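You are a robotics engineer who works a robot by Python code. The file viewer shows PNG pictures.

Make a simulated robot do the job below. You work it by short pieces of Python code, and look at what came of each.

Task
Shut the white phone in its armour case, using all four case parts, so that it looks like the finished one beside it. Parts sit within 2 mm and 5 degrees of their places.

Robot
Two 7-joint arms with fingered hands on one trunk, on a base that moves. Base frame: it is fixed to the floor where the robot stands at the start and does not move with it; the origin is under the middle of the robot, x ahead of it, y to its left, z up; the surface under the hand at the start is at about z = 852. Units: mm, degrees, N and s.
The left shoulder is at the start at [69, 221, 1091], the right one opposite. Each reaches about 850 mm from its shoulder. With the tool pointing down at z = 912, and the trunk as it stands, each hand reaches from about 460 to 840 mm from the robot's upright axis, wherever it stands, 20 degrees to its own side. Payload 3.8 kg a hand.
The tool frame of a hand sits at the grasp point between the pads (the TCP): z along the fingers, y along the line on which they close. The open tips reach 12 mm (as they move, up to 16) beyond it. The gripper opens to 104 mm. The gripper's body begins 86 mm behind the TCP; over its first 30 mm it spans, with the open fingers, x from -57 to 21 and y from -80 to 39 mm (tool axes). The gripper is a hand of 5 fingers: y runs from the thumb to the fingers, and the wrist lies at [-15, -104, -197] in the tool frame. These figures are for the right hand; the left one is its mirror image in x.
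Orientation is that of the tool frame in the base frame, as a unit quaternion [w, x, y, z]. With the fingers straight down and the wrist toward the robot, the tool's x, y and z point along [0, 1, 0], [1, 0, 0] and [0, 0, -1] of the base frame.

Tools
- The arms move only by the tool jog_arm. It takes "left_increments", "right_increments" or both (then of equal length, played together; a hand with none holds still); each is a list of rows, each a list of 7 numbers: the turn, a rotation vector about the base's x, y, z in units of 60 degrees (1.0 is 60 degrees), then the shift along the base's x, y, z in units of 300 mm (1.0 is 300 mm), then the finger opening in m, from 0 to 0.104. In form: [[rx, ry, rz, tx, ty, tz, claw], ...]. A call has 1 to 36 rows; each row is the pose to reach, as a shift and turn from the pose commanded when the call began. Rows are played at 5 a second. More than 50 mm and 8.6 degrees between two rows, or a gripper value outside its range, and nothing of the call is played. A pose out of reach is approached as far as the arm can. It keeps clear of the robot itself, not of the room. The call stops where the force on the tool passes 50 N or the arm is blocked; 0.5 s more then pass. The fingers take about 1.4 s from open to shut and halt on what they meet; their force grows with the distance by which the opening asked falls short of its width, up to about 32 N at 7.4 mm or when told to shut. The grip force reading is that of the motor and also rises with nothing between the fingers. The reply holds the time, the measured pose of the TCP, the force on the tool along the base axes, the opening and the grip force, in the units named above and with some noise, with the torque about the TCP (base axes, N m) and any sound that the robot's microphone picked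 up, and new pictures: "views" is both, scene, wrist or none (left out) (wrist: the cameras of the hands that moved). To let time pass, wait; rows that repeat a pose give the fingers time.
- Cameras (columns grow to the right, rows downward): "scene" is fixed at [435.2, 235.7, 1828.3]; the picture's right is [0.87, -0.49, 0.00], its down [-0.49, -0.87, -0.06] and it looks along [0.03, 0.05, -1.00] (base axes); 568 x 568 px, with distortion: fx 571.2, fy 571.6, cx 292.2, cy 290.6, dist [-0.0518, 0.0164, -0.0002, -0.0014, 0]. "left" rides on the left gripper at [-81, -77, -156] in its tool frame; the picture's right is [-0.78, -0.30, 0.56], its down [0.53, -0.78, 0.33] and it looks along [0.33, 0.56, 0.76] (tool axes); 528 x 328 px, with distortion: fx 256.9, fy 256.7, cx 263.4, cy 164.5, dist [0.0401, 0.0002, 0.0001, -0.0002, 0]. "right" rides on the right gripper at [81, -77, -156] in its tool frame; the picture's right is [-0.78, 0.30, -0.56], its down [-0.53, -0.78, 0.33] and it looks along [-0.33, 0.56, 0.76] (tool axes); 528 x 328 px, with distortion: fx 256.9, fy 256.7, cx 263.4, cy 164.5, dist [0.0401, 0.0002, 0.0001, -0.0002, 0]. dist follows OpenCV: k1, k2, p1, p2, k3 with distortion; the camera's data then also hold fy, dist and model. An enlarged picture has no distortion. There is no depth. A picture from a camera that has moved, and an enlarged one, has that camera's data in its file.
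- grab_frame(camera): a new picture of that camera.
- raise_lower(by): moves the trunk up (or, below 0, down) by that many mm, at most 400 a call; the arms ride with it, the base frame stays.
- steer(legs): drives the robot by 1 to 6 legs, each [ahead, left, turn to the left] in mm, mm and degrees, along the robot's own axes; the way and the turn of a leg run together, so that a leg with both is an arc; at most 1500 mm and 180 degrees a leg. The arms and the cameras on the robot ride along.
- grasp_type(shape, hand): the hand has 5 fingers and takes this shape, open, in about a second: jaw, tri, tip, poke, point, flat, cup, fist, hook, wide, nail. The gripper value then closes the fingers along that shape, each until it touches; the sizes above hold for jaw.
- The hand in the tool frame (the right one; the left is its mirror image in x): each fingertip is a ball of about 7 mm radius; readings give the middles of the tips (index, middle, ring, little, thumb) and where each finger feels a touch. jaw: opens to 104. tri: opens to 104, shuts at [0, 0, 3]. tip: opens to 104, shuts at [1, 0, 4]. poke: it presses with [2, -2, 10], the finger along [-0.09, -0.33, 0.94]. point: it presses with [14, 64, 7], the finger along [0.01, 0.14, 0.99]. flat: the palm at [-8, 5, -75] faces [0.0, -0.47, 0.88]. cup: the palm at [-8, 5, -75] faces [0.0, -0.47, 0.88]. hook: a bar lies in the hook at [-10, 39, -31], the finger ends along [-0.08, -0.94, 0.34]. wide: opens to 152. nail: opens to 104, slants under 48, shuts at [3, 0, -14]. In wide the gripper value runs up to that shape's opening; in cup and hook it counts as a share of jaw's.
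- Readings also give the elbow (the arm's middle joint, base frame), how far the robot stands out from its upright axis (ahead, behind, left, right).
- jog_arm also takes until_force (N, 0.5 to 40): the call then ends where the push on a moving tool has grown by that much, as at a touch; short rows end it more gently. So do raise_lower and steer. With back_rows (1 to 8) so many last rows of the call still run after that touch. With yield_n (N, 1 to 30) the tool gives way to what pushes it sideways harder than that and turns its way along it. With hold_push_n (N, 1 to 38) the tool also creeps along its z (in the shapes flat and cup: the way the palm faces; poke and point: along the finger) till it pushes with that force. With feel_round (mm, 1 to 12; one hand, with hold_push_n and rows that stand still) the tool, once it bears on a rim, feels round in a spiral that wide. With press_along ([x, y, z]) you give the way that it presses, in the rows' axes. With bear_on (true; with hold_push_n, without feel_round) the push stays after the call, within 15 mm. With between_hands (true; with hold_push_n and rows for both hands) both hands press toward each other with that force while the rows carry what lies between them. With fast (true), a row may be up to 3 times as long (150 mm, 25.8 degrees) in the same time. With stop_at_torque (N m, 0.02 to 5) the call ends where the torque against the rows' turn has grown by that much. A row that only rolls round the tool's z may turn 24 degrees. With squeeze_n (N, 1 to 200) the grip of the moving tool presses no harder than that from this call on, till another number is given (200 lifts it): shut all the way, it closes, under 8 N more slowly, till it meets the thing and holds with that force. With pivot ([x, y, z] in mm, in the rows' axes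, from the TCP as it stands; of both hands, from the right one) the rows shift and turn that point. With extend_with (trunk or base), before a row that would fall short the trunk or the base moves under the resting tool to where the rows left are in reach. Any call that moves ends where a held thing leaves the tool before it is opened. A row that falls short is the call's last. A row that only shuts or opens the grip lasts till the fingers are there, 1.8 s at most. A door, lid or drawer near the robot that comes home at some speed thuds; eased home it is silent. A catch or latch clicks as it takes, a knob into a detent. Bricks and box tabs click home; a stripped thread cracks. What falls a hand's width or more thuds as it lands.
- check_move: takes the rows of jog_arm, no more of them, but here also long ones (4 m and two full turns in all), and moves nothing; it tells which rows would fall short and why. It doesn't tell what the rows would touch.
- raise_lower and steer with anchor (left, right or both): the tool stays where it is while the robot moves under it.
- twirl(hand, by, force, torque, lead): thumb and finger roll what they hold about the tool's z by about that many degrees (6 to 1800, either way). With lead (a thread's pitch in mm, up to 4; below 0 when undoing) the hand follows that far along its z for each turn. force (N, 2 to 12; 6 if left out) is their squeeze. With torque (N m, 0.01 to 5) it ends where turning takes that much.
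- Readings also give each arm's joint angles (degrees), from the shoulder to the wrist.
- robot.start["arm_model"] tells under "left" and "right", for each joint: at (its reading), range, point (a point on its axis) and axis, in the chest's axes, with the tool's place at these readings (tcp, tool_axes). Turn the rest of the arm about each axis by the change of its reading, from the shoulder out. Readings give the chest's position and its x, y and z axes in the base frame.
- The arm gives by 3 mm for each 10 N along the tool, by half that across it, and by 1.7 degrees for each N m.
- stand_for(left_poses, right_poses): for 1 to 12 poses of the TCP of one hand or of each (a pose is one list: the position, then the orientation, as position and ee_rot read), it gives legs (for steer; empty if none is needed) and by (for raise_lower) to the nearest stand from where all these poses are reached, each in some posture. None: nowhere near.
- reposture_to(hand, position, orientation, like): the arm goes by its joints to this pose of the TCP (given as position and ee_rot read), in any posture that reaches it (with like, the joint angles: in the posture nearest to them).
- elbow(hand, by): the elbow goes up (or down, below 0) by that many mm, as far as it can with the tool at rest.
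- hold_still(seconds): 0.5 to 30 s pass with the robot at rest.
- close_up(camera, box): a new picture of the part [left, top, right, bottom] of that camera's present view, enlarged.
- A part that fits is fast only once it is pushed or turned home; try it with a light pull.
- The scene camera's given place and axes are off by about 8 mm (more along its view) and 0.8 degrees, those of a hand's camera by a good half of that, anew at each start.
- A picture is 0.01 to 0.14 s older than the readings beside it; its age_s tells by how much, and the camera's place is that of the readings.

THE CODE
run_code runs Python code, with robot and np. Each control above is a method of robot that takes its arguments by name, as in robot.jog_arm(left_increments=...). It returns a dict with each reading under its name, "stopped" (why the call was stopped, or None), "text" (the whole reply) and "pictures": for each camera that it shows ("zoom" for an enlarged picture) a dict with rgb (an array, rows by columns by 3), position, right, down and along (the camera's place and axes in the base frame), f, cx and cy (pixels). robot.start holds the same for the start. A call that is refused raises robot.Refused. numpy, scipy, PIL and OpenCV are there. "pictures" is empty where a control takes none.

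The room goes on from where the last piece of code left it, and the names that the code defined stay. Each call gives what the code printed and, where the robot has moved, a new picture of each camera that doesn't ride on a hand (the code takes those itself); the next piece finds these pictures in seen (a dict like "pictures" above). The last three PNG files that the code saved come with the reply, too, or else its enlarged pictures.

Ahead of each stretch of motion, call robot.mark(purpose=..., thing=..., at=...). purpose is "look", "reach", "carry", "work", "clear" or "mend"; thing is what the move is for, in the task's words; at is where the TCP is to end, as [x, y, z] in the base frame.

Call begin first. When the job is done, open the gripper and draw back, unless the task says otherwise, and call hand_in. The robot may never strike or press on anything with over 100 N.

Request:
begin()

```text
The code runs in /workdir/runs/start0.
clock: 0.0
left_position: [324.8, 403.8, 1159.2]
left_ee_rot: [0.0, 0.707, 0.707, 0.0]
left_ft_force: [0.5, -0.3, 0.1]
left_ft_torque: [0.0, 0.0, 0.03]
left_grip_width: 103.7
left_grasp_force: 0.1
left_shape: jaw
left_fingertips: [[-6.2, 57.8, 3.5], [11.9, 59.6, 4.5], [28.2, 59.8, -0.1], [42.9, 56.7, -19.1], [0.5, -59.4, 1.8]]
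left_joint angles: [78.9, 119.3, -23.0, 119.7, 116.8, -86.3, 15.4]
left_elbow: [-44.3, 481.9, 1166.9]
right_position: [495.5, 24.8, 1093.8]
right_ee_rot: [-0.001, 0.707, 0.707, 0.0]
right_ft_force: [0.3, 0.1, -0.3]
right_ft_torque: [-0.01, 0.02, -0.01]
right_grip_width: 103.6
right_grasp_force: 0.1
right_shape: jaw
right_fingertips: [[6.0, 57.8, 2.9], [-11.3, 58.5, 4.0], [-27.8, 58.6, 0.1], [-43.3, 57.2, -18.5], [-0.1, -58.8, 2.7]]
right_joint angles: [138.7, 22.2, -95.2, 100.0, -91.1, 84.8, -102.1]
right_elbow: [297.3, -304.1, 1258.9]
trunk travel left (down, up): [-175.0, 281.0]
robot x, y, heading: [3.7, -2.3, 0.1]
stands out: [572.0, 381.0, 554.0, 364.0]
chest position: [29.5, -0.8, 1098.7]
chest axes: [[0.9785, 0.0, -0.2061], [0.0, 1.0, -0.0001], [0.2061, 0.0001, 0.9785]]
at 0 s; pictures: scene
```

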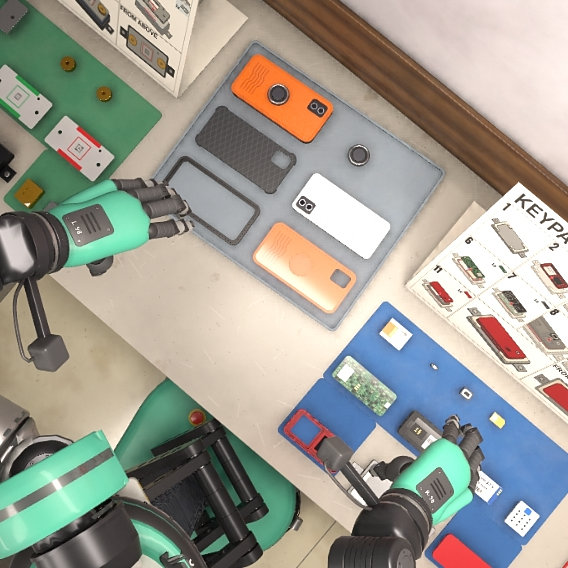

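```python
import numpy as np, cv2
from PIL import Image
print(robot.start.keys())
p=robot.start['pictures']['scene']
print({k:v for k,v in p.items() if k!='rgb'})
def save(r,name,cam='zoom'):
    Image.fromarray(r['pictures'][cam]['rgb']).save(name)
r=robot.close_up(camera='scene',box=[140,30,460,350])
print(r['text'])
print({k:v for k,v in r['pictures']['zoom'].items() if k!='rgb'}, r['pictures']['zoom']['rgb'].shape)
save(r,'a.png')
z0=r['pictures']['zoom']
```

```text
dict_keys(['stopped', 'text', 'clock', 'left_position', 'left_ee_rot', 'left_ft_force', 'left_ft_torque', 'left_grip_width', 'left_grasp_force', 'left_shape', 'left_fingertips', 'left_joint angles', 'left_elbow', 'right_position', 'right_ee_rot', 'right_ft_force', 'right_ft_torque', 'right_grip_width', 'right_grasp_force', 'right_shape', 'right_fingertips', 'right_joint angles', 'right_elbow', 'trunk travel left (down, up)', 'robot x, y, heading', 'stands out', 'chest position', 'chest axes', 'pictures', 'arm_model'])
{'position': array([ 435.2,  235.7, 1828.3]), 'right': array([ 0.8737, -0.4865,  0.    ]), 'down': array([-0.4857, -0.8722, -0.0584]), 'along': array([ 0.0284,  0.051 , -0.9983]), 'f': 571.2, 'cx': 292.2, 'cy': 290.6, 'fy': 571.6, 'dist': array([-0.0518,  0.0164, -0.0002, -0.0014,  0.    ]), 'model': 'radial', 'age_s': 0.101}
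1.75 times; it has an f, cx and cy of its own
{'position': array([ 435.2,  235.7, 1828.3]), 'right': array([ 0.8737, -0.4865,  0.    ]), 'down': array([-0.4857, -0.8722, -0.0584]), 'along': array([ 0.0284,  0.051 , -0.9983]), 'f': 999.9, 'cx': 269.4, 'cy': 462.9, 'age_s': 0.101} (568, 568, 3)
at 0 s; pictures: a.png
```

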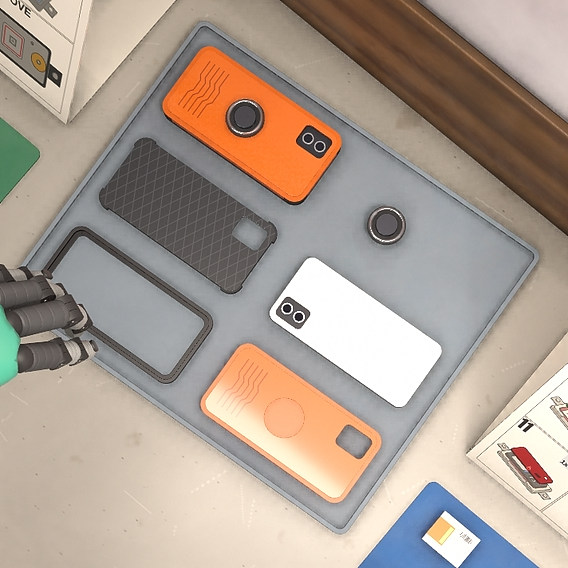

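```python
Z={}
def cu(name,box,cam='scene'):
    r=robot.close_up(camera=cam,box=box); Z[name]=r['pictures']['zoom']; save(r,name+'.png'); return Z[name]
cu('fin',[225,40,345,160]);cu('liner',[187,92,307,212]);cu('frame',[153,143,273,263])
```

```text
at 0 s; pictures: fin.png, liner.png, frame.png
```

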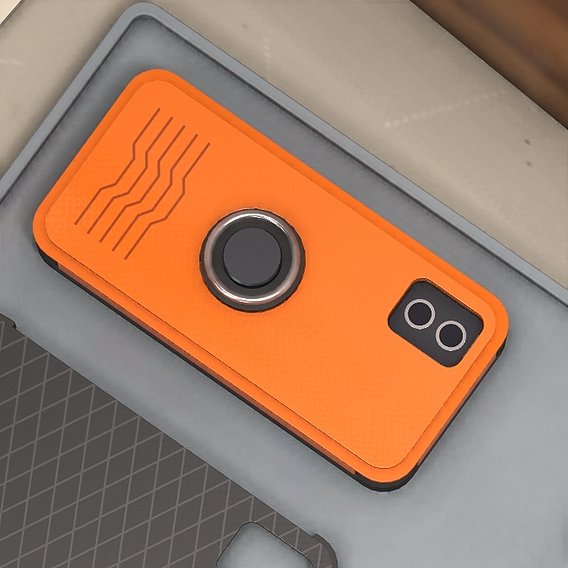

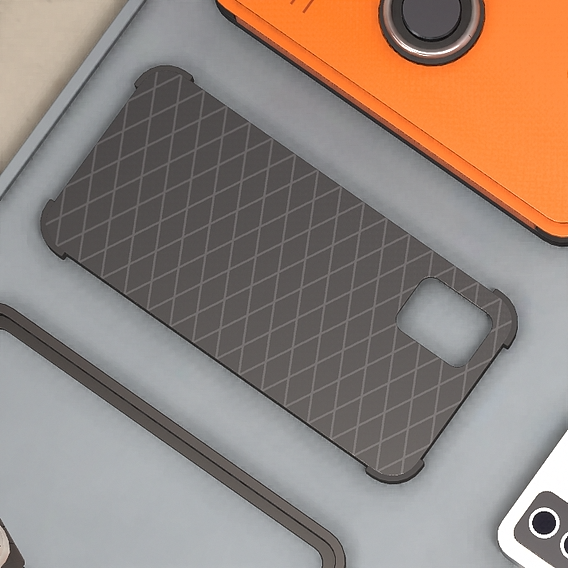

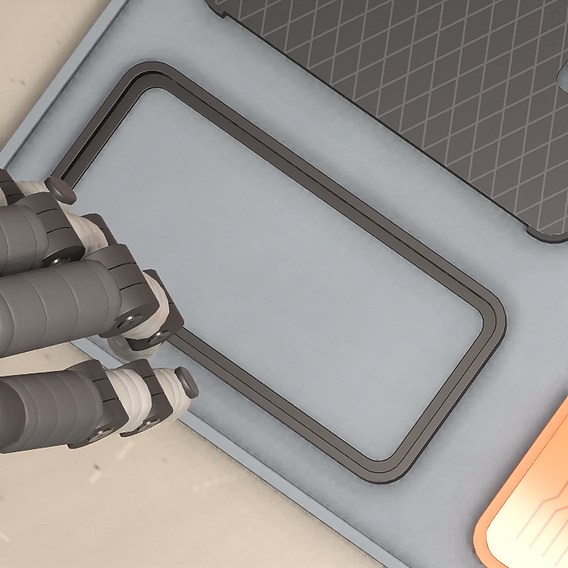

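```python
cu('phone',[281,156,401,276]);cu('back',[244,208,364,328]);cu('ring',[328,125,388,185])
```

```text
at 0 s; pictures: phone.png, back.png, ring.png
```

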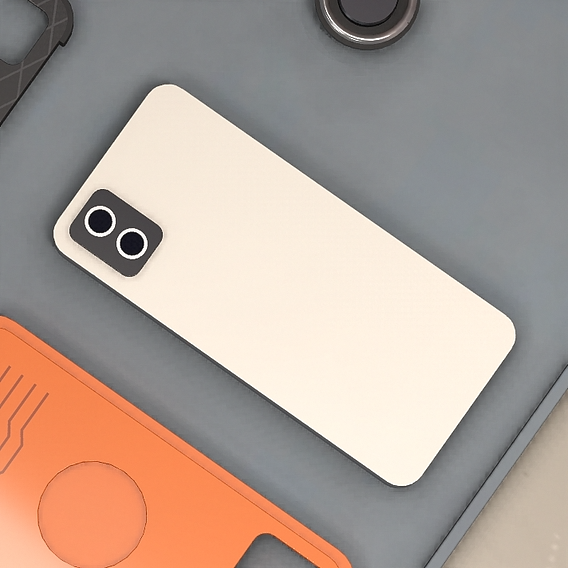

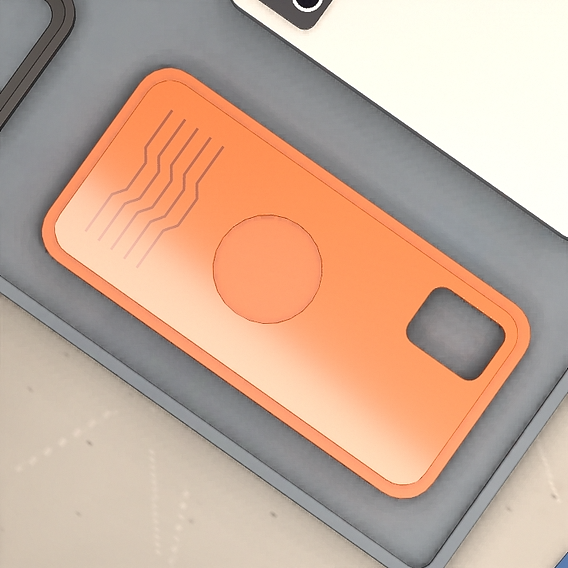

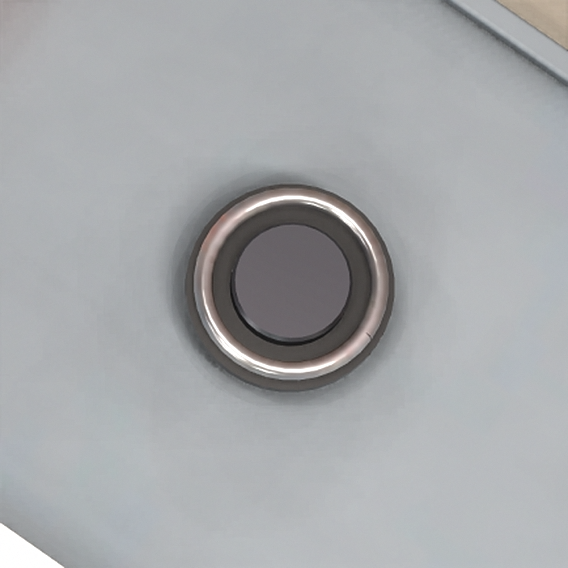

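```python
for c in ['left','right']:
    r=robot.grab_frame(camera=c); Z[c+'0']=r['pictures'][c]; save(r,c+'.png',c)
    print({k:v for k,v in Z[c+'0'].items() if k!='rgb'})
print(robot.start['arm_model'])
```

```text
{'position': array([ 247.7,  322.4, 1313.6]), 'right': array([-0.2956, -0.7767, -0.5563]), 'down': array([-0.7774,  0.5339, -0.3324]), 'along': array([ 0.5552,  0.3341, -0.7616]), 'f': 256.9, 'cx': 263.4, 'cy': 164.5, 'fy': 256.7, 'dist': array([ 0.0401,  0.0002,  0.0001, -0.0002,  0.    ]), 'model': 'radial', 'age_s': 0.022}
{'position': array([ 419.6,  104.8, 1249.6]), 'right': array([ 0.2957, -0.7753,  0.5581]), 'down': array([-0.7761, -0.5356, -0.3328]), 'along': array([ 0.5569, -0.3348, -0.7601]), 'f': 256.9, 'cx': 263.4, 'cy': 164.5, 'fy': 256.7, 'dist': array([ 0.0401,  0.0002,  0.0001, -0.0002,  0.    ]), 'model': 'radial', 'age_s': 0.027}
{'left': {'at': [78.93, 119.28, -22.96, 119.66, 116.81, -86.29, 15.44], 'range': [[-66.0, 170.0], [-23.0, 147.0], [-147.0, 147.0], [2.0, 144.0], [-164.0, 164.0], [-115.0, 115.0], [-172.0, 172.0]], 'point': [[39.7, 152.0, 0.2], [39.7, 221.0, 0.2], [-2.3, 297.4, 8.5], [-85.3, 481.3, 52.5], [-18.7, 478.6, 138.7], [133.2, 419.3, 290.9], [174.6, 419.3, 254.7]], 'axis': [[0.0, -1.0, -0.0001], [0.1918, -0.0001, 0.9814], [0.4799, -0.8723, -0.0939], [0.7134, 0.4503, -0.5368], [-0.6812, 0.266, -0.6821], [-0.175, -0.9638, -0.201], [-0.7534, -0.0003, 0.6575]], 'slides': [False, False, False, False, False, False, False], 'tcp': [276.1, 404.4, 119.4], 'tool_axes': [[-0.0001, 1.0, 0.0004], [0.9785, 0.0, 0.206], [0.206, 0.0004, -0.9785]]}, 'right': {'at': [138.68, 22.16, -95.22, 100.03, -91.11, 84.82, -102.07], 'range': [[-66.0, 170.0], [-23.0, 147.0], [-147.0, 147.0], [2.0, 144.0], [-164.0, 164.0], [-115.0, 115.0], [-172.0, 172.0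]], 'point': [[39.7, -152.2, 0.2], [39.7, -221.2, 0.2], [93.3, -254.3, 61.1], [227.6, -304.1, 209.9], [268.6, -208.1, 241.6], [314.3, 9.1, 263.3], [355.7, 9.1, 227.2]], 'axis': [[0.0, -1.0, -0.0001], [0.7512, 0.0001, -0.6601], [0.6113, -0.3772, 0.6957], [-0.7254, 0.0842, 0.6831], [0.205, 0.9739, 0.0976], [-0.6429, 0.2092, -0.7368], [0.7535, 0.0001, -0.6575]], 'slides': [False, False, False, False, False, False, False], 'tcp': [457.1, 24.1, 91.9], 'tool_axes': [[0.0, 1.0, 0.0001], [0.9785, -0.0001, 0.2061], [0.2061, 0.0001, -0.9785]]}}
at 0 s; pictures: left.png, right.png
```

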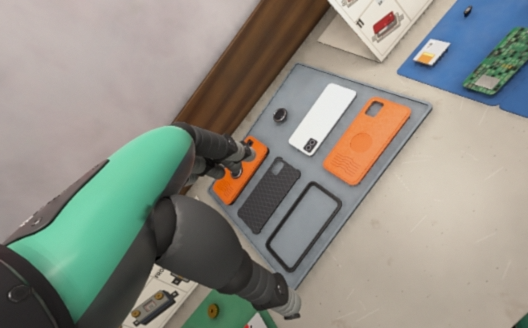

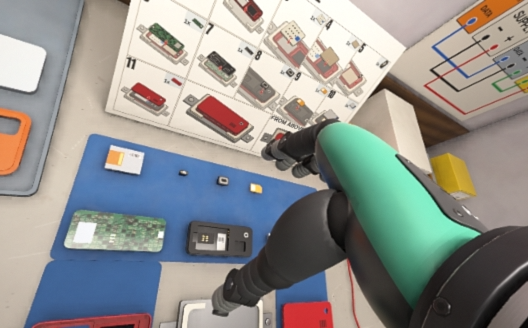

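```python
cu('Lframe',[255,175,355,275],'left');cu('Lliner',[205,130,315,240],'left');cu('Lback',[315,90,420,195],'left')
print(Z['Lframe']['rgb'].shape)
```

```text
(328, 528, 3)
at 0 s; pictures: Lframe.png, Lliner.png, Lback.png
```

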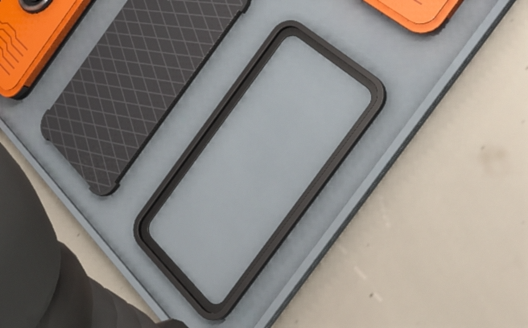

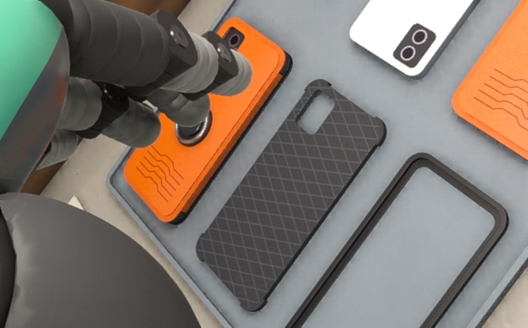

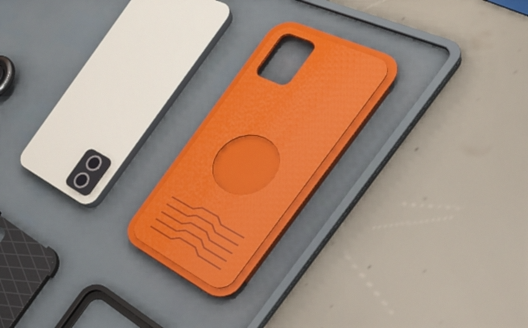

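```python
cu('Lphone',[265,75,365,160],'left');cu('Lring',[254,98,308,132],'left');cu('Rback',[0,30,100,200],'right')
```

```text
at 0 s; pictures: Lphone.png, Lring.png, Rback.png
```

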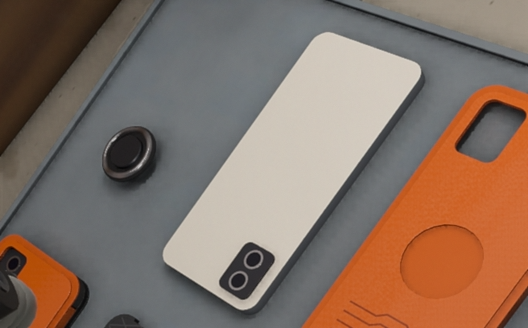

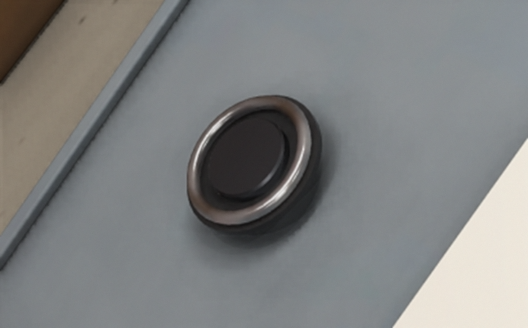

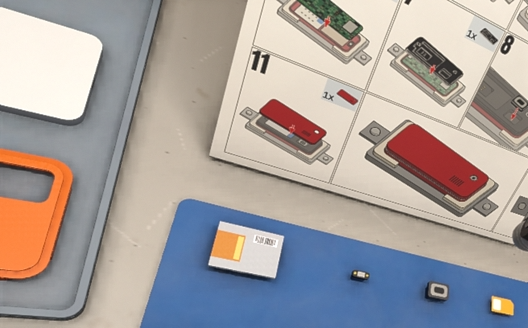

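```python
from scipy.spatial.transform import Rotation as Rot
from scipy.optimize import least_squares
def camR(c): return np.array([c['right'],c['down'],c['along']],float)
def proj(c,P):
    P=np.asarray(P,float); q=(P-c['position'])@camR(c).T
    x=q[...,0]/q[...,2]; y=q[...,1]/q[...,2]
    if 'dist' in c and c['dist'] is not None:
        k1,k2,p1,p2,k3=c['dist']; r2=x*x+y*y; rad=1+k1*r2+k2*r2**2+k3*r2**3
        x,y=x*rad+2*p1*x*y+p2*(r2+2*x*x), y*rad+p1*(r2+2*y*y)+2*p2*x*y
    return np.stack([c['f']*x+c['cx'],c.get('fy',c['f'])*y+c['cy']],-1)
def ray(c,uv):
    uv=np.asarray(uv,float)
    x=(uv[...,0]-c['cx'])/c['f']; y=(uv[...,1]-c['cy'])/c.get('fy',c['f'])
    if 'dist' in c and c['dist'] is not None:
        k1,k2,p1,p2,k3=c['dist']; x0,y0=x.copy(),y.copy()
        for i in range(10):
            r2=x*x+y*y; rad=1+k1*r2+k2*r2**2+k3*r2**3
            x,y=(x0-2*p1*x*y-p2*(r2+2*x*x))/rad,(y0-p1*(r2+2*y*y)-2*p2*x*y)/rad
    d=np.stack([x,y,np.ones_like(x)],-1)@camR(c)
    return d/np.linalg.norm(d,axis=-1,keepdims=True)
def onz(c,uv,z):
    d=ray(c,uv); t=(z-c['position'][2])/d[...,2]
    return c['position']+d*np.asarray(t)[...,None]
def tri(obs):
    A=np.zeros((3,3));b=np.zeros(3)
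    for c,uv in obs:
        d=ray(c,uv);M=np.eye(3)-np.outer(d,d);A+=M;b+=M@c['position']
    P=np.linalg.solve(A,b)
    return P,[np.round(proj(c,P)-np.array(uv),1) for c,uv in obs]
def rect(c,xr,yr,z,s=4,grid=10,name=None):
    # image: up=+x, left=+y
    xs=np.arange(xr[1],xr[0],-1/s); ys=np.arange(yr[1],yr[0],-1/s)
    X,Y=np.meshgrid(xs,ys,indexing='ij')
    uv=proj(c,np.stack([X,Y,np.full_like(X,z)],-1)).astype(np.float32)
    im=cv2.remap(c['rgb'],uv[...,0],uv[...,1],cv2.INTER_CUBIC)
    im=im.copy()
    if grid:
        ov=im.copy()
        for x in range(int(np.ceil(xr[0]/grid))*grid,int(xr[1])+1,grid):
            v=int(round((xr[1]-x)*s)); cv2.line(ov,(0,v),(im.shape[1],v),(0,255,255),1); 
        for y in range(int(np.ceil(yr[0]/grid))*grid,int(yr[1])+1,grid):
            u=int(round((yr[1]-y)*s)); cv2.line(ov,(u,0),(u,im.shape[0]),(0,255,255),1)
        im=cv2.addWeighted(im,0.75,ov,0.25,0)
        g2=grid*2
        for x in range(int(np.ceil(xr[0]/g2))*g2,int(xr[1])+1,g2):
            cv2.putText(im,str(x),(0,int((xr[1]-x)*s)),0,0.4,(255,255,0),1)
        for y in range(int(np.ceil(yr[0]/g2))*g2,int(yr[1])+1,g2):
            cv2.putText(im,str(y),(int((yr[1]-y)*s),10),0,0.4,(255,255,0),1)
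    if name: Image.fromarray(im).save(name)
    return im
rect(z0,(420,800),(100,600),858,s=2.2,grid=20,name='a.png')
rect(Z['left0'],(420,800),(100,600),858,s=2.2,grid=20,name='b.png')
# triangulate phone lenses
print(tri([(Z['phone'],(99,221)),(Z['Lphone'],(238,280))]))
print(tri([(Z['phone'],(131,243)),(Z['Lphone'],(254,259))]))
print(tri([(Z['ring'],(292,282)),(Z['Lring'],(245,155))]))
print(tri([(Z['back'],(267,269)),(Z['Lback'],(246,164))]))
```

```text
(array([551.79058133, 411.21530812, 855.239382  ]), [array([-1.4, -2.5]), array([ 1.8, -1. ])])
(array([558.21525679, 398.42395301, 854.10686054]), [array([-1.1, -2. ]), array([ 1.5, -0.8])])
(array([678.78117704, 435.63056273, 857.12593448]), [array([-1.8, -3. ]), array([ 2.4, -1.6])])
(array([497.32076577, 318.67525565, 850.93036882]), [array([-1.1, -3.1]), array([ 2.1, -0.8])])
at 0 s; pictures: a.png, b.png
```

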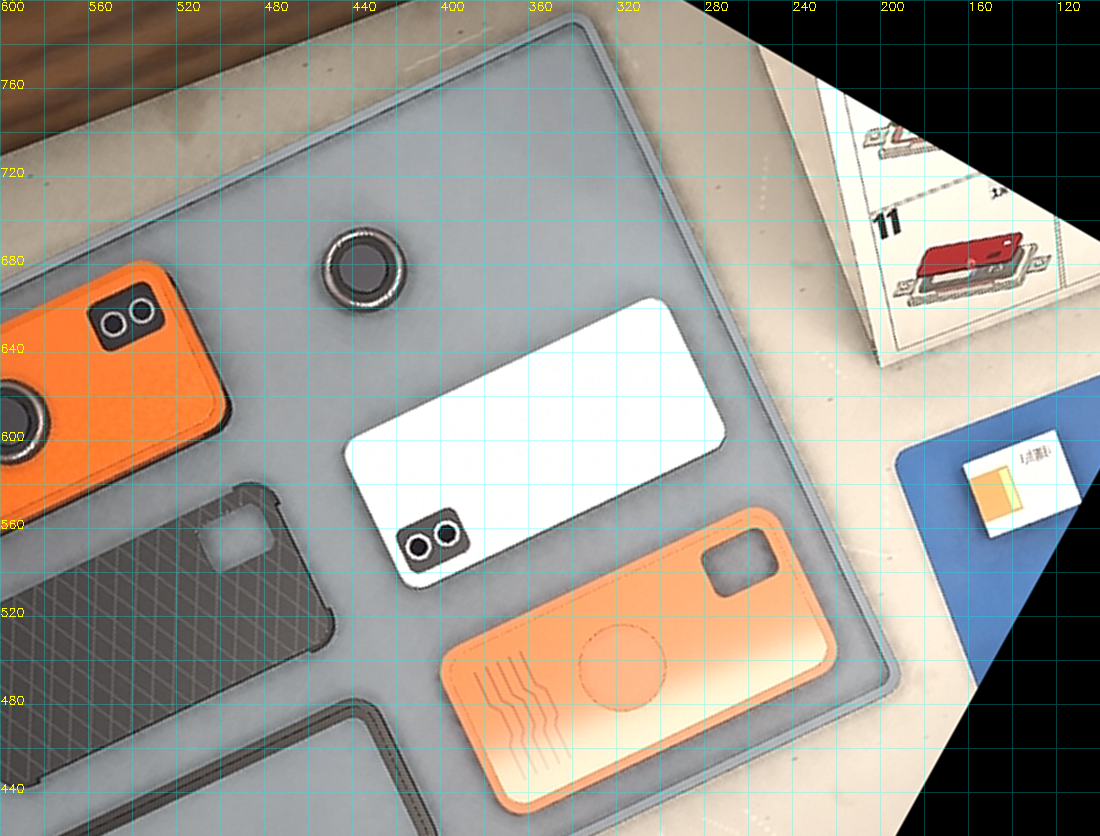

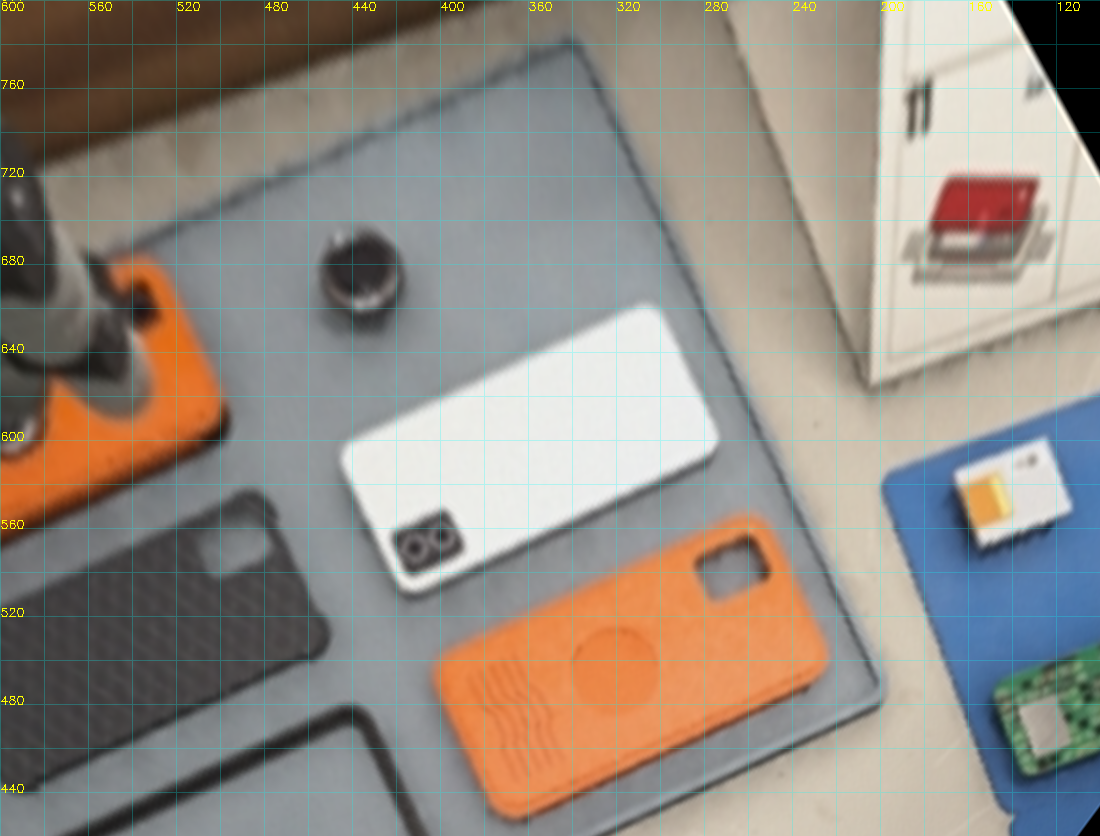

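```python
def mont(names,out,cols=2,scale=1.0):
    ims=[Z[n]['rgb'] for n in names]
    h=max(i.shape[0] for i in ims); w=max(i.shape[1] for i in ims)
    rows=(len(ims)+cols-1)//cols
    M=np.zeros((rows*h,cols*w,3),np.uint8)
    for k,i in enumerate(ims): M[(k//cols)*h:(k//cols)*h+i.shape[0],(k%cols)*w:(k%cols)*w+i.shape[1]]=i
    if scale!=1: M=cv2.resize(M,None,fx=scale,fy=scale,interpolation=cv2.INTER_CUBIC)
    Image.fromarray(M).save(out)
def cz(name,box,cam='scene'):
    r=robot.close_up(camera=cam,box=[int(b) for b in box]); Z[name]=r['pictures']['zoom']; return Z[name]
def gam(im,g=0.55): return (255*(im/255.)**g).astype(np.uint8)
cz('l1',[270,172,350,222],'left');cz('l2',[255,225,335,275],'left');cz('l3',[240,148,320,198],'left');cz('l4',[215,190,295,240],'left')
mont(['l1','l2','l3','l4'],'a.png',2,1.4)
Image.fromarray(gam(np.array(Image.open('a.png')))).save('a.png')
cz('l5',[315,140,395,190],'left');cz('l6',[345,92,425,142],'left');cz('l7',[215,130,295,180],'left');cz('l8',[195,162,275,212],'left')
mont(['l5','l6','l7','l8'],'b.png',2,1.4)
Image.fromarray(gam(np.array(Image.open('b.png')),0.7)).save('b.png')
```

```text
at 0 s; pictures: a.png, b.png
```

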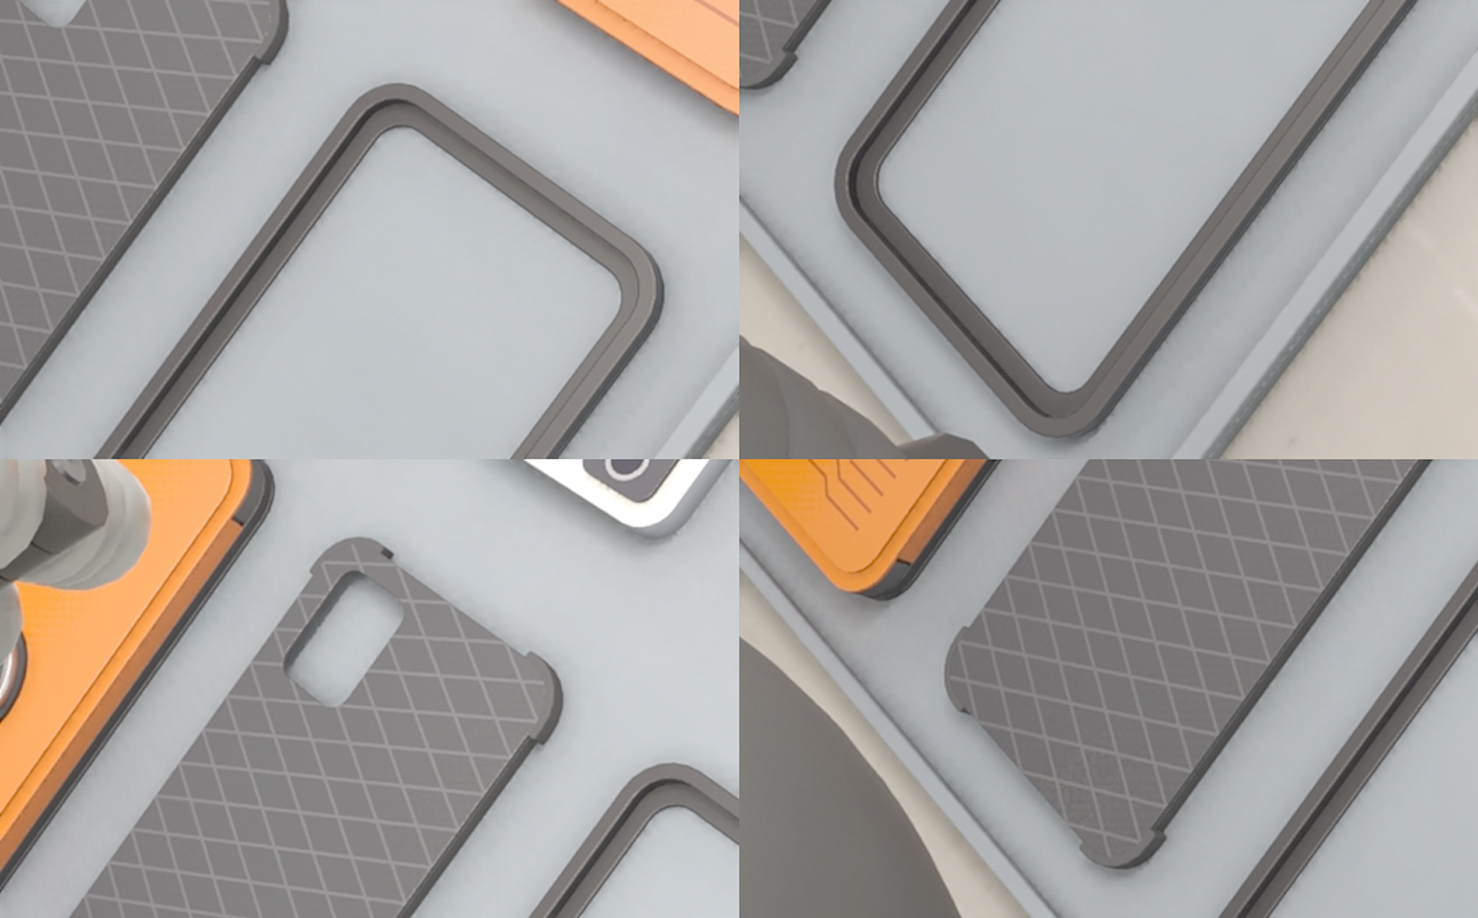

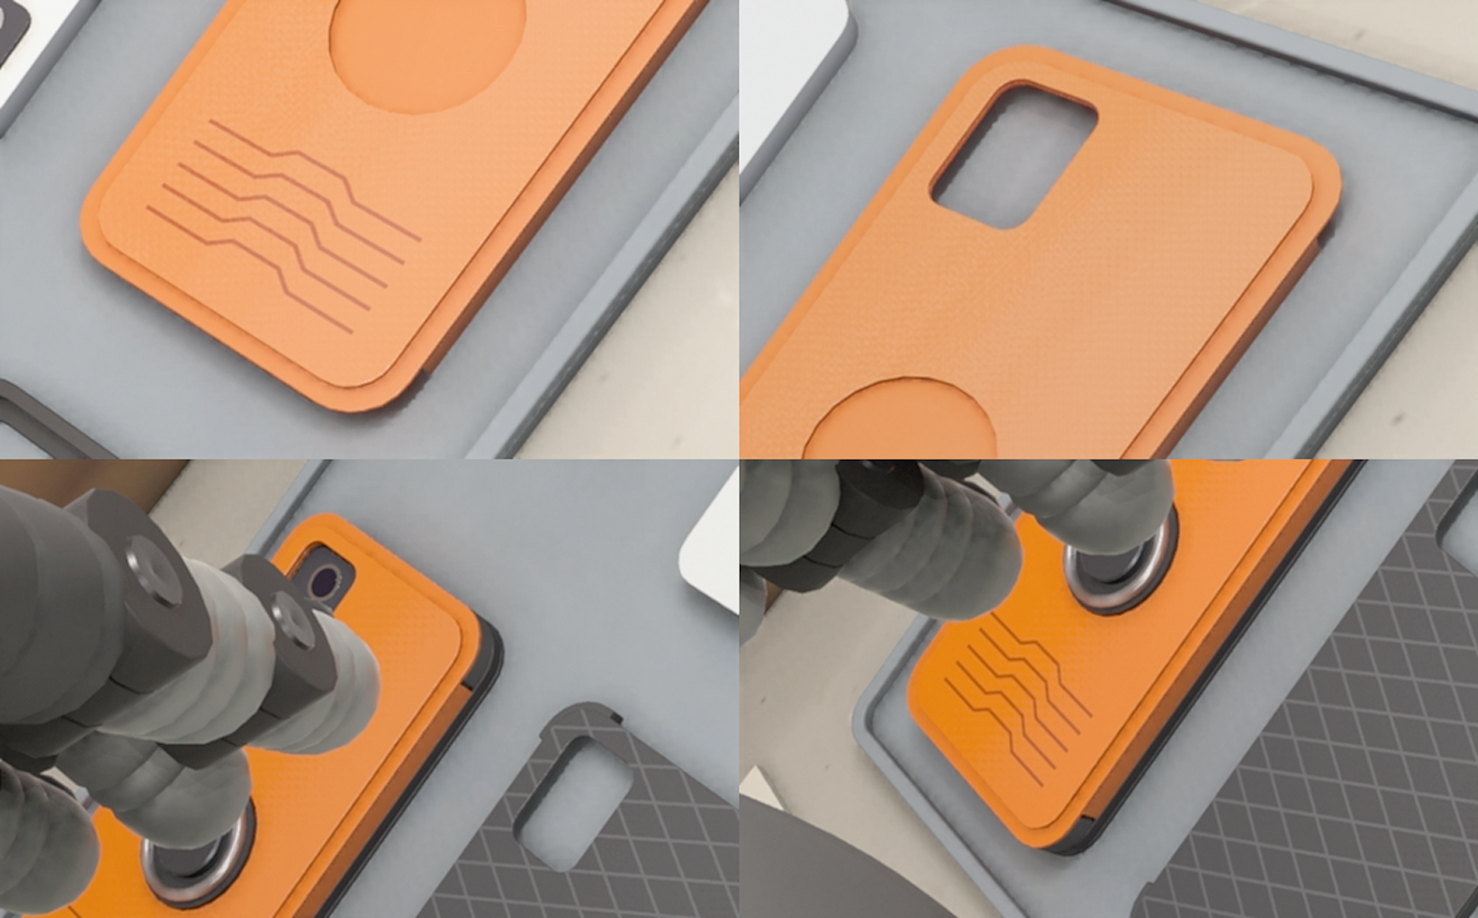

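```python
def height(c,top,bot,z=860):
    P=onz(c,np.array(top,float),z)
    f=lambda h: proj(c,P-np.array([0,0,h[0]]))-np.array(bot)
    s=least_squares(f,[3.]); return round(s.x[0],1),np.round(s.fun,1)
m=lambda p,k:((p[0]-739*(k%2))/1.4,(p[1]-459*(k//2))/1.4)
print('liner bumper',height(Z['l1'],m((254,57),0),m((269,64),0)),height(Z['l3'],m((527,736),2),m((542,744),2)),height(Z['l4'],m((1153,830),3),m((1166,841),3)))
print('back skirt',height(Z['l5'],m((417,368),0),m((432,376),0)))
print('fin skirt',height(Z['l7'],m((460,682),2),m((474,691),2)),height(Z['l8'],m((1080,816),3),m((1094,822),3)))
c=Z['l1'];P=onz(c,np.array(m((650,290),0)),858);print(proj(c,P),proj(c,P-[0,0,5]))
TH=np.radians(25);U=np.array([np.cos(TH),np.sin(TH),0]);V=np.array([-np.sin(TH),np.cos(TH),0]);EZ=np.array([0,0,1.])
def rectT(c,cen,z,hu=55,hv=100,s=6,th=25,grid=10,name=None,g=1.0):
    t=np.radians(th);u=np.array([np.cos(t),np.sin(t),0]);v=np.array([-np.sin(t),np.cos(t),0])
    us=hu-np.arange(int(2*hu*s))/s; vs=hv-np.arange(int(2*hv*s))/s
    A,B=np.meshgrid(us,vs,indexing='ij')
    P=np.array([cen[0],cen[1],z])+A[...,None]*u+B[...,None]*v
    uv=proj(c,P).astype(np.float32)
    im=cv2.remap(c['rgb'],uv[...,0],uv[...,1],cv2.INTER_CUBIC)
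    if g!=1: im=gam(im,g)
    if grid:
        ov=im.copy()
        for a in range(-int(hu//grid)*grid,int(hu)+1,grid):
            y=int(round((hu-a)*s));cv2.line(ov,(0,y),(im.shape[1],y),(0,255,255) if a else (255,0,0),1)
        for b in range(-int(hv//grid)*grid,int(hv)+1,grid):
            x=int(round((hv-b)*s));cv2.line(ov,(x,0),(x,im.shape[0]),(0,255,255) if b else (255,0,0),1)
        im=cv2.addWeighted(im,0.72,ov,0.28,0)
        for a in range(-int(hu//grid)*grid,int(hu)+1,grid): cv2.putText(im,str(a),(0,int((hu-a)*s)),0,0.35,(255,255,0),1)
        for b in range(-int(hv//grid)*grid,int(hv)+1,grid): cv2.putText(im,str(b),(int((hv-b)*s),10),0,0.35,(255,255,0),1)
    if name: Image.fromarray(im).save(name)
    return im
a=rectT(Z['frame'],(414,490),858,s=5,g=.7);b=rectT(Z['phone'],(599,358),861,s=5)
Image.fromarray(np.vstack([a,b])).save('a.png')
a=rectT(Z['liner'],(510,538),858,s=5,g=.7);b=rectT(Z['back'],(500,311),861,s=5)
Image.fromarray(np.vstack([a,b])).save('b.png')
rectT(Z['fin'],(610,590),868,s=5,name='c.png');
```

```text
liner bumper (np.float64(6.9), array([-0.7,  1.2])) (np.float64(7.1), array([-0.4,  0.6])) (np.float64(6.0), array([ 1.3, -5.4]))
back skirt (np.float64(8.0), array([-2.6,  2.5]))
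fin skirt (np.float64(6.5), array([ 0., -0.])) (np.float64(5.8), array([ 0.3, -0.9]))
[464.50606559 207.01790449] [470.41125897 210.91709727]
at 0 s; pictures: a.png, b.png, c.png
```

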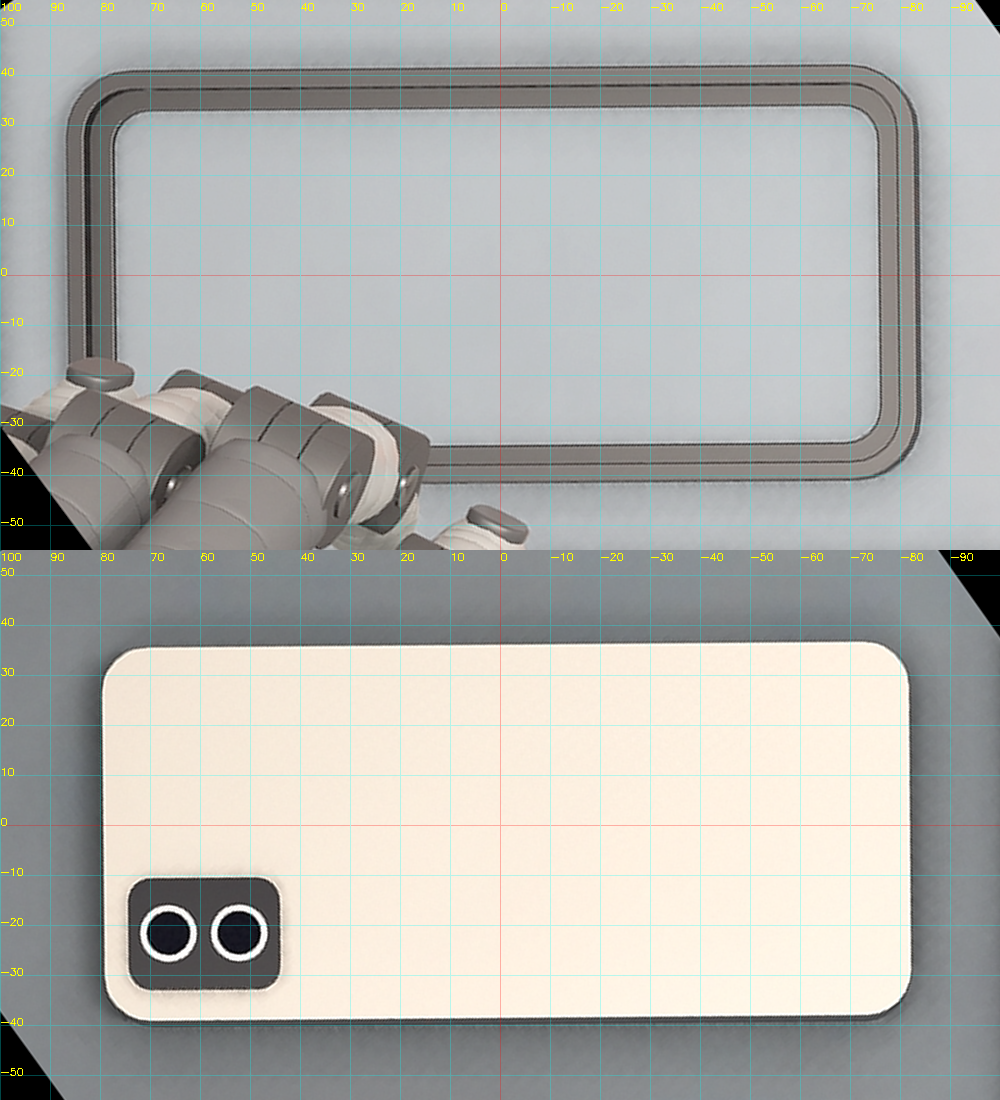

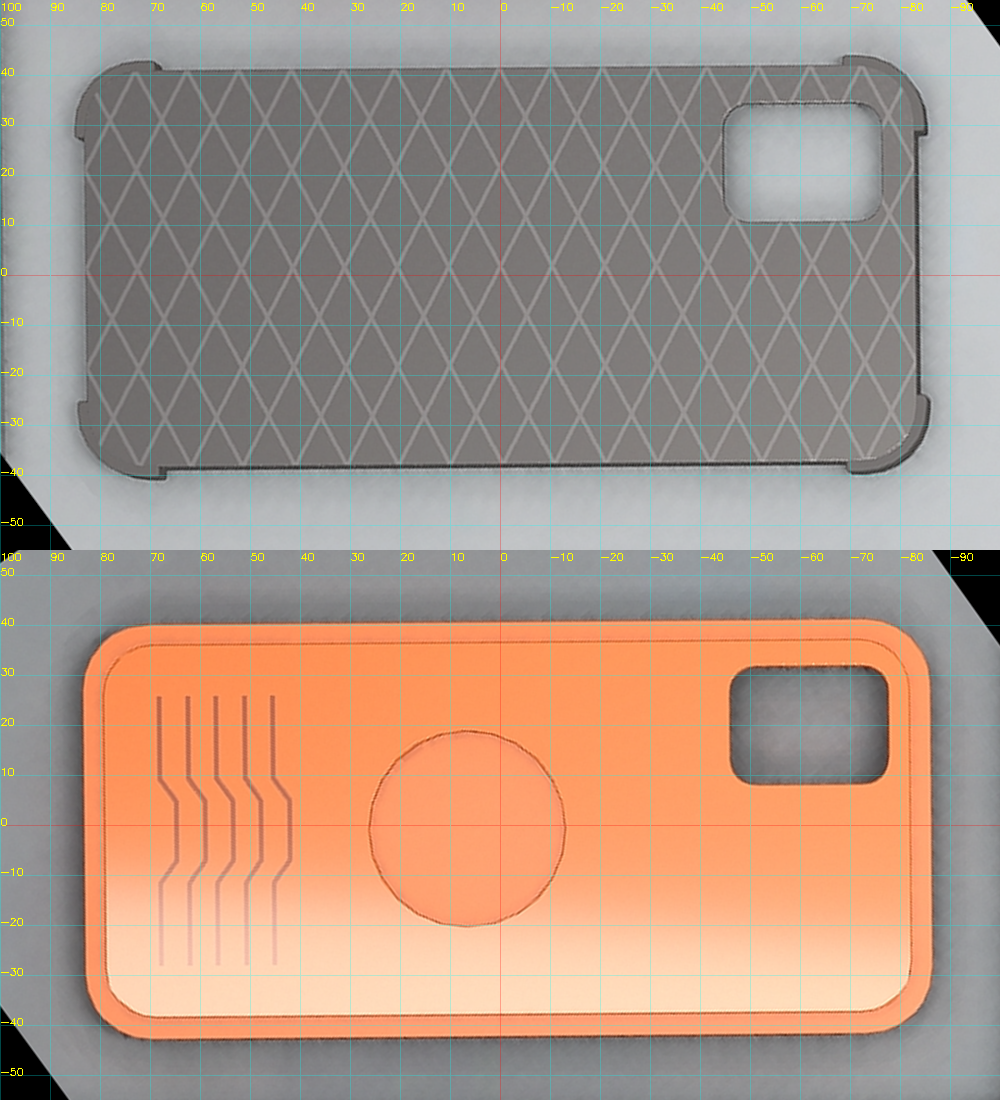

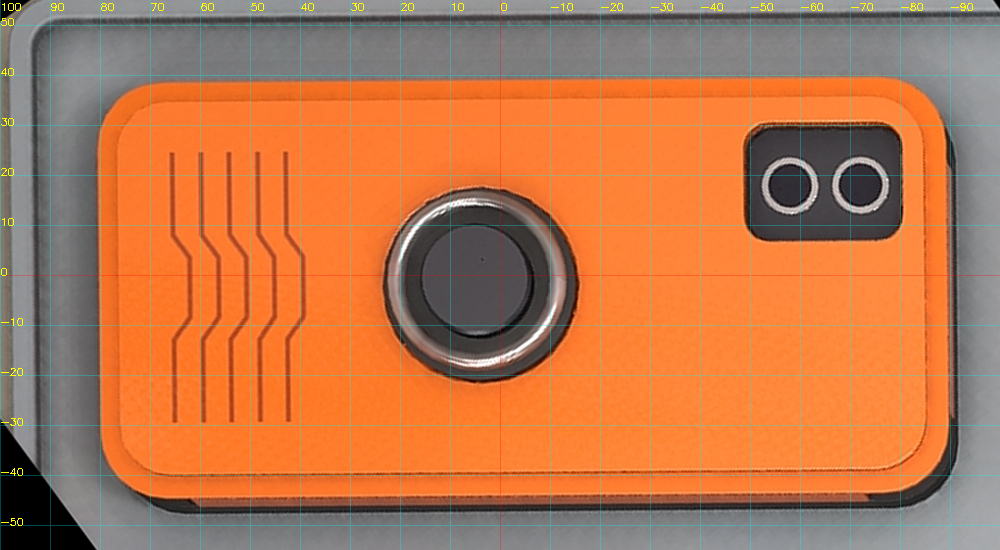

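```python
AM=robot.start['arm_model']
R0=np.array([[0,1,0],[1,0,0],[0,0,-1.]])
def Ryaw(psi): return Rot.from_euler('z',psi,degrees=True).as_matrix()@R0
def quat(R):
    q=Rot.from_matrix(R).as_quat(); return [float(q[3]),float(q[0]),float(q[1]),float(q[2])]
def Rq(q): return Rot.from_quat([q[1],q[2],q[3],q[0]]).as_matrix()
def rod(a,t):
    K=np.array([[0,-a[2],a[1]],[a[2],0,-a[0]],[-a[1],a[0],0]]);return np.eye(3)+np.sin(t)*K+(1-np.cos(t))*K@K
def fk(hand,q,cp,ca,full=False):
    m=AM[hand];R=np.eye(3);t=np.zeros(3);pts=[];axs=[]
    for i in range(7):
        a=np.array(m['axis'][i]);a=a/np.linalg.norm(a);p=np.array(m['point'][i])
        pts.append(R@p+t);axs.append(R@a)
        Ri=rod(a,np.radians(q[i]-m['at'][i])); t=R@(p-Ri@p)+t; R=R@Ri
    C=np.array(ca).T
    P=C@(R@np.array(m['tcp'])+t)+cp; Rt=C@R@np.array(m['tool_axes']).T
    if full: return P,Rt,np.array(pts)@C.T+cp,np.array(axs)@C.T
    return P,Rt
cp0=np.array(robot.start['chest position']);ca0=np.array(robot.start['chest axes'])
print(fk('left',AM['left']['at'],cp0,ca0))
def ik(hand,P,R,q0,cp=cp0,ca=ca0,mar=3,it=60):
    rg=np.array(AM[hand]['range']);lo=rg[:,0]+mar;hi=rg[:,1]-mar
    q=np.clip(np.array(q0,float),lo,hi)
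    for k in range(it):
        p,r,pts,axs=fk(hand,q,cp,ca,True)
        e=np.r_[(P-p)/300,Rot.from_matrix(R@r.T).as_rotvec()]
        if np.linalg.norm(e)<1e-3: break
        J=np.vstack([np.cross(axs,p-pts).T/300,axs.T])
        free=np.ones(7,bool)
        for _ in range(3):
            Jf=J*free; dq=Jf.T@np.linalg.solve(Jf@Jf.T+0.002*np.eye(6),e)
            bl=((q<=lo+1e-6)&(dq<0))|((q>=hi-1e-6)&(dq>0))
            if not (bl&free).any(): break
            free&=~bl
        dq=np.degrees(dq); dq*=min(1,20/np.abs(dq).max()) if np.abs(dq).max()>0 else 1
        q=np.clip(q+dq,lo,hi)
    return q,np.linalg.norm(e)
rng=np.random.default_rng(0)
def sols(hand,P,R,n=12,**k):
    rg=np.array(AM[hand]['range']);out=[]
    for i in range(n):
        q,e=ik(hand,np.array(P,float),R,rng.uniform(rg[:,0],rg[:,1]),**k)
        if e<3e-3: out.append(q)
    return out
import time;t0=time.time()
for hand in ['left','right']:
  for nm,P in [('phone',(598,358,866)),('frame',(413,491,870))]:
    print(hand,nm,[(psi,len(sols(hand,P,Ryaw(psi),n=8))) for psi in range(-155,205,30)])
print(time.time()-t0)
```

```text
(array([ 324.27219,  403.61194, 1158.58825]), array([[-1.54100000e-05,  9.99918850e-01, -9.78500000e-05],
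       [ 1.00000004e+00,  2.06000000e-05,  3.02150000e-04],
       [ 3.12010000e-04, -9.78500000e-05, -9.99918890e-01]]))
left phone [(-155, 0), (-125, 0), (-95, 3), (-65, 5), (-35, 2), (-5, 5), (25, 7), (55, 2), (85, 5), (115, 4), (145, 4), (175, 0)]
left frame [(-155, 6), (-125, 6), (-95, 5), (-65, 5), (-35, 4), (-5, 6), (25, 7), (55, 8), (85, 6), (115, 6), (145, 1), (175, 4)]
right phone [(-155, 0), (-125, 0), (-95, 0), (-65, 0), (-35, 0), (-5, 0), (25, 0), (55, 0), (85, 0), (115, 0), (145, 0), (175, 0)]
right frame [(-155, 0), (-125, 0), (-95, 0), (-65, 0), (-35, 0), (-5, 0), (25, 0), (55, 0), (85, 0), (115, 0), (145, 0), (175, 0)]
24.577600240707397
at 0 s; pictures: none, as the robot has not moved
```

```python
S=robot.start
def pose(r=None,h='left'):
    r=r or S; return np.array(r[h+'_position'],float),Rq(r[h+'_ee_rot'])
def mkrow(P0,Rr0,P,R,w):
    rv=Rot.from_matrix(R@Rr0.T).as_rotvec(degrees=True)
    return [float(x) for x in np.r_[rv/60,(np.asarray(P)-P0)/300,w/1000]]
P0,Rs=pose()
def chk(wps):
    rows=[mkrow(P0,Rs,np.array(P,float),Ryaw(psi),100) for P,psi in wps]
    r=robot.check_move(left_increments=rows); print(r['text']); return r
ph=np.array([598,358,866.]);fr=np.array([413,491,870.])
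for sgn in (-1,1):
    w=[(ph+[0,0,80],25),(ph,25),(ph+[0,0,50],25)]
    for t in np.linspace(0,1,7)[1:]: w.append((ph*(1-t)+fr*t+[0,0,50],25+sgn*180*t))
    w.append((fr,25+sgn*180))
    r=chk(w)
print(r.keys())
for psi in (-155,):
    for q in sols('left',fr,Ryaw(psi),n=25): print(np.round(q),np.round(fk('left',q,cp0,ca0,True)[2][3]))
print()
for q in sols('left',ph,Ryaw(25),n=12): print(np.round(q),np.round(fk('left',q,cp0,ca0,True)[2][3]))
```

```text
every row is in reach
left fingertips at the last pose, as now bent (base frame): [[358.0, 473.0, 867.0], [364.0, 457.0, 866.0], [370.0, 441.0, 870.0], [379.0, 429.0, 889.0], [466.0, 517.0, 868.0]]
every row is in reach
left fingertips at the last pose, as now bent (base frame): [[358.0, 473.0, 867.0], [364.0, 457.0, 866.0], [370.0, 441.0, 870.0], [379.0, 429.0, 889.0], [466.0, 517.0, 868.0]]
dict_keys(['stopped', 'text', 'every row is in reach', 'left fingertips at the last pose, as now bent (base frame)', 'pictures'])
[ 127.   68. -130.   71.  119. -112. -155.] [ 193.  483. 1128.]
[ 127.   68. -130.   71.  119. -112. -155.] [ 193.  483. 1128.]
[-38. 121.  22.  71. -48. 104.  19.] [ 207.  466. 1172.]
[ 127.   68. -130.   71.  -61.  112.   25.] [ 193.  483. 1129.]
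[-33. 137.  -3.  71. -27.  95.   7.] [ 240.  420. 1220.]
[ -52.  112.   49.   71.  119. -112. -156.] [ 193.  483. 1130.]
[103.  -4.  96.  71.  61. 112. -47.] [ 362.  231. 1093.]
[ 136.   65. -144.   71.  -55.  108.   22.] [ 198.  477. 1149.]
[123.   3. 123.  71.  36.  98. -34.] [ 345.  262. 1179.]
[104.  -4.  97.  71.  60. 111. -46.] [ 362.  231. 1097.]
[ -53.  112.   50.   71.  119. -112. -155.] [ 193.  483. 1128.]
[ 127.   68. -130.   71.  -61.  112.   25.] [ 193.  483. 1129.]
[105.  -3.  99.  71.  58. 110. -45.] [ 361.  232. 1104.]
[ 128.   68. -131.   71.  119. -112. -156.] [ 193.  483. 1130.]
[ 135.   65. -144.   71.  125. -108. -158.] [ 198.  477. 1148.]
[ 127.   68. -130.   71.  -61.  112.   25.] [ 193.  483. 1129.]
[ 135.   65. -142.   71.  -56.  109.   22.] [ 197.  478. 1147.]
[ 103.   -4.   96.   71. -119. -112.  133.] [ 362.  231. 1093.]
[107.  -3. 100.  71.  57. 109. -45.] [ 361.  233. 1110.]
[109.  -3. 103.  71.  54. 108. -44.] [ 360.  235. 1119.]

[141. -20. 144. 100.  92.  23. 123.] [ 302.  137. 1247.]
[ 42.  18.   4. 101.   4. -97.  18.] [233. 313. 866.]
[ -33.  128.   26.  101. -108.   46. -102.] [ 223.  441. 1207.]
[-35. 126.  29. 101.  71. -48.  78.] [ 221.  447. 1198.]
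[  53.   55.  -32.  101. -142.   84. -130.] [205. 452. 973.]
[ 121.   66. -118.  101.   61.  -62.   70.] [ 209.  475. 1125.]
[ 85.  67. -74. 101.  51. -72.  62.] [ 204.  478. 1057.]
[ 140.   58. -143.  101.   68.  -52.   75.] [ 217.  458. 1177.]
[ 52.  54. -29. 101.  36. -85.  48.] [206. 447. 966.]
at 0 s; pictures: scene
```

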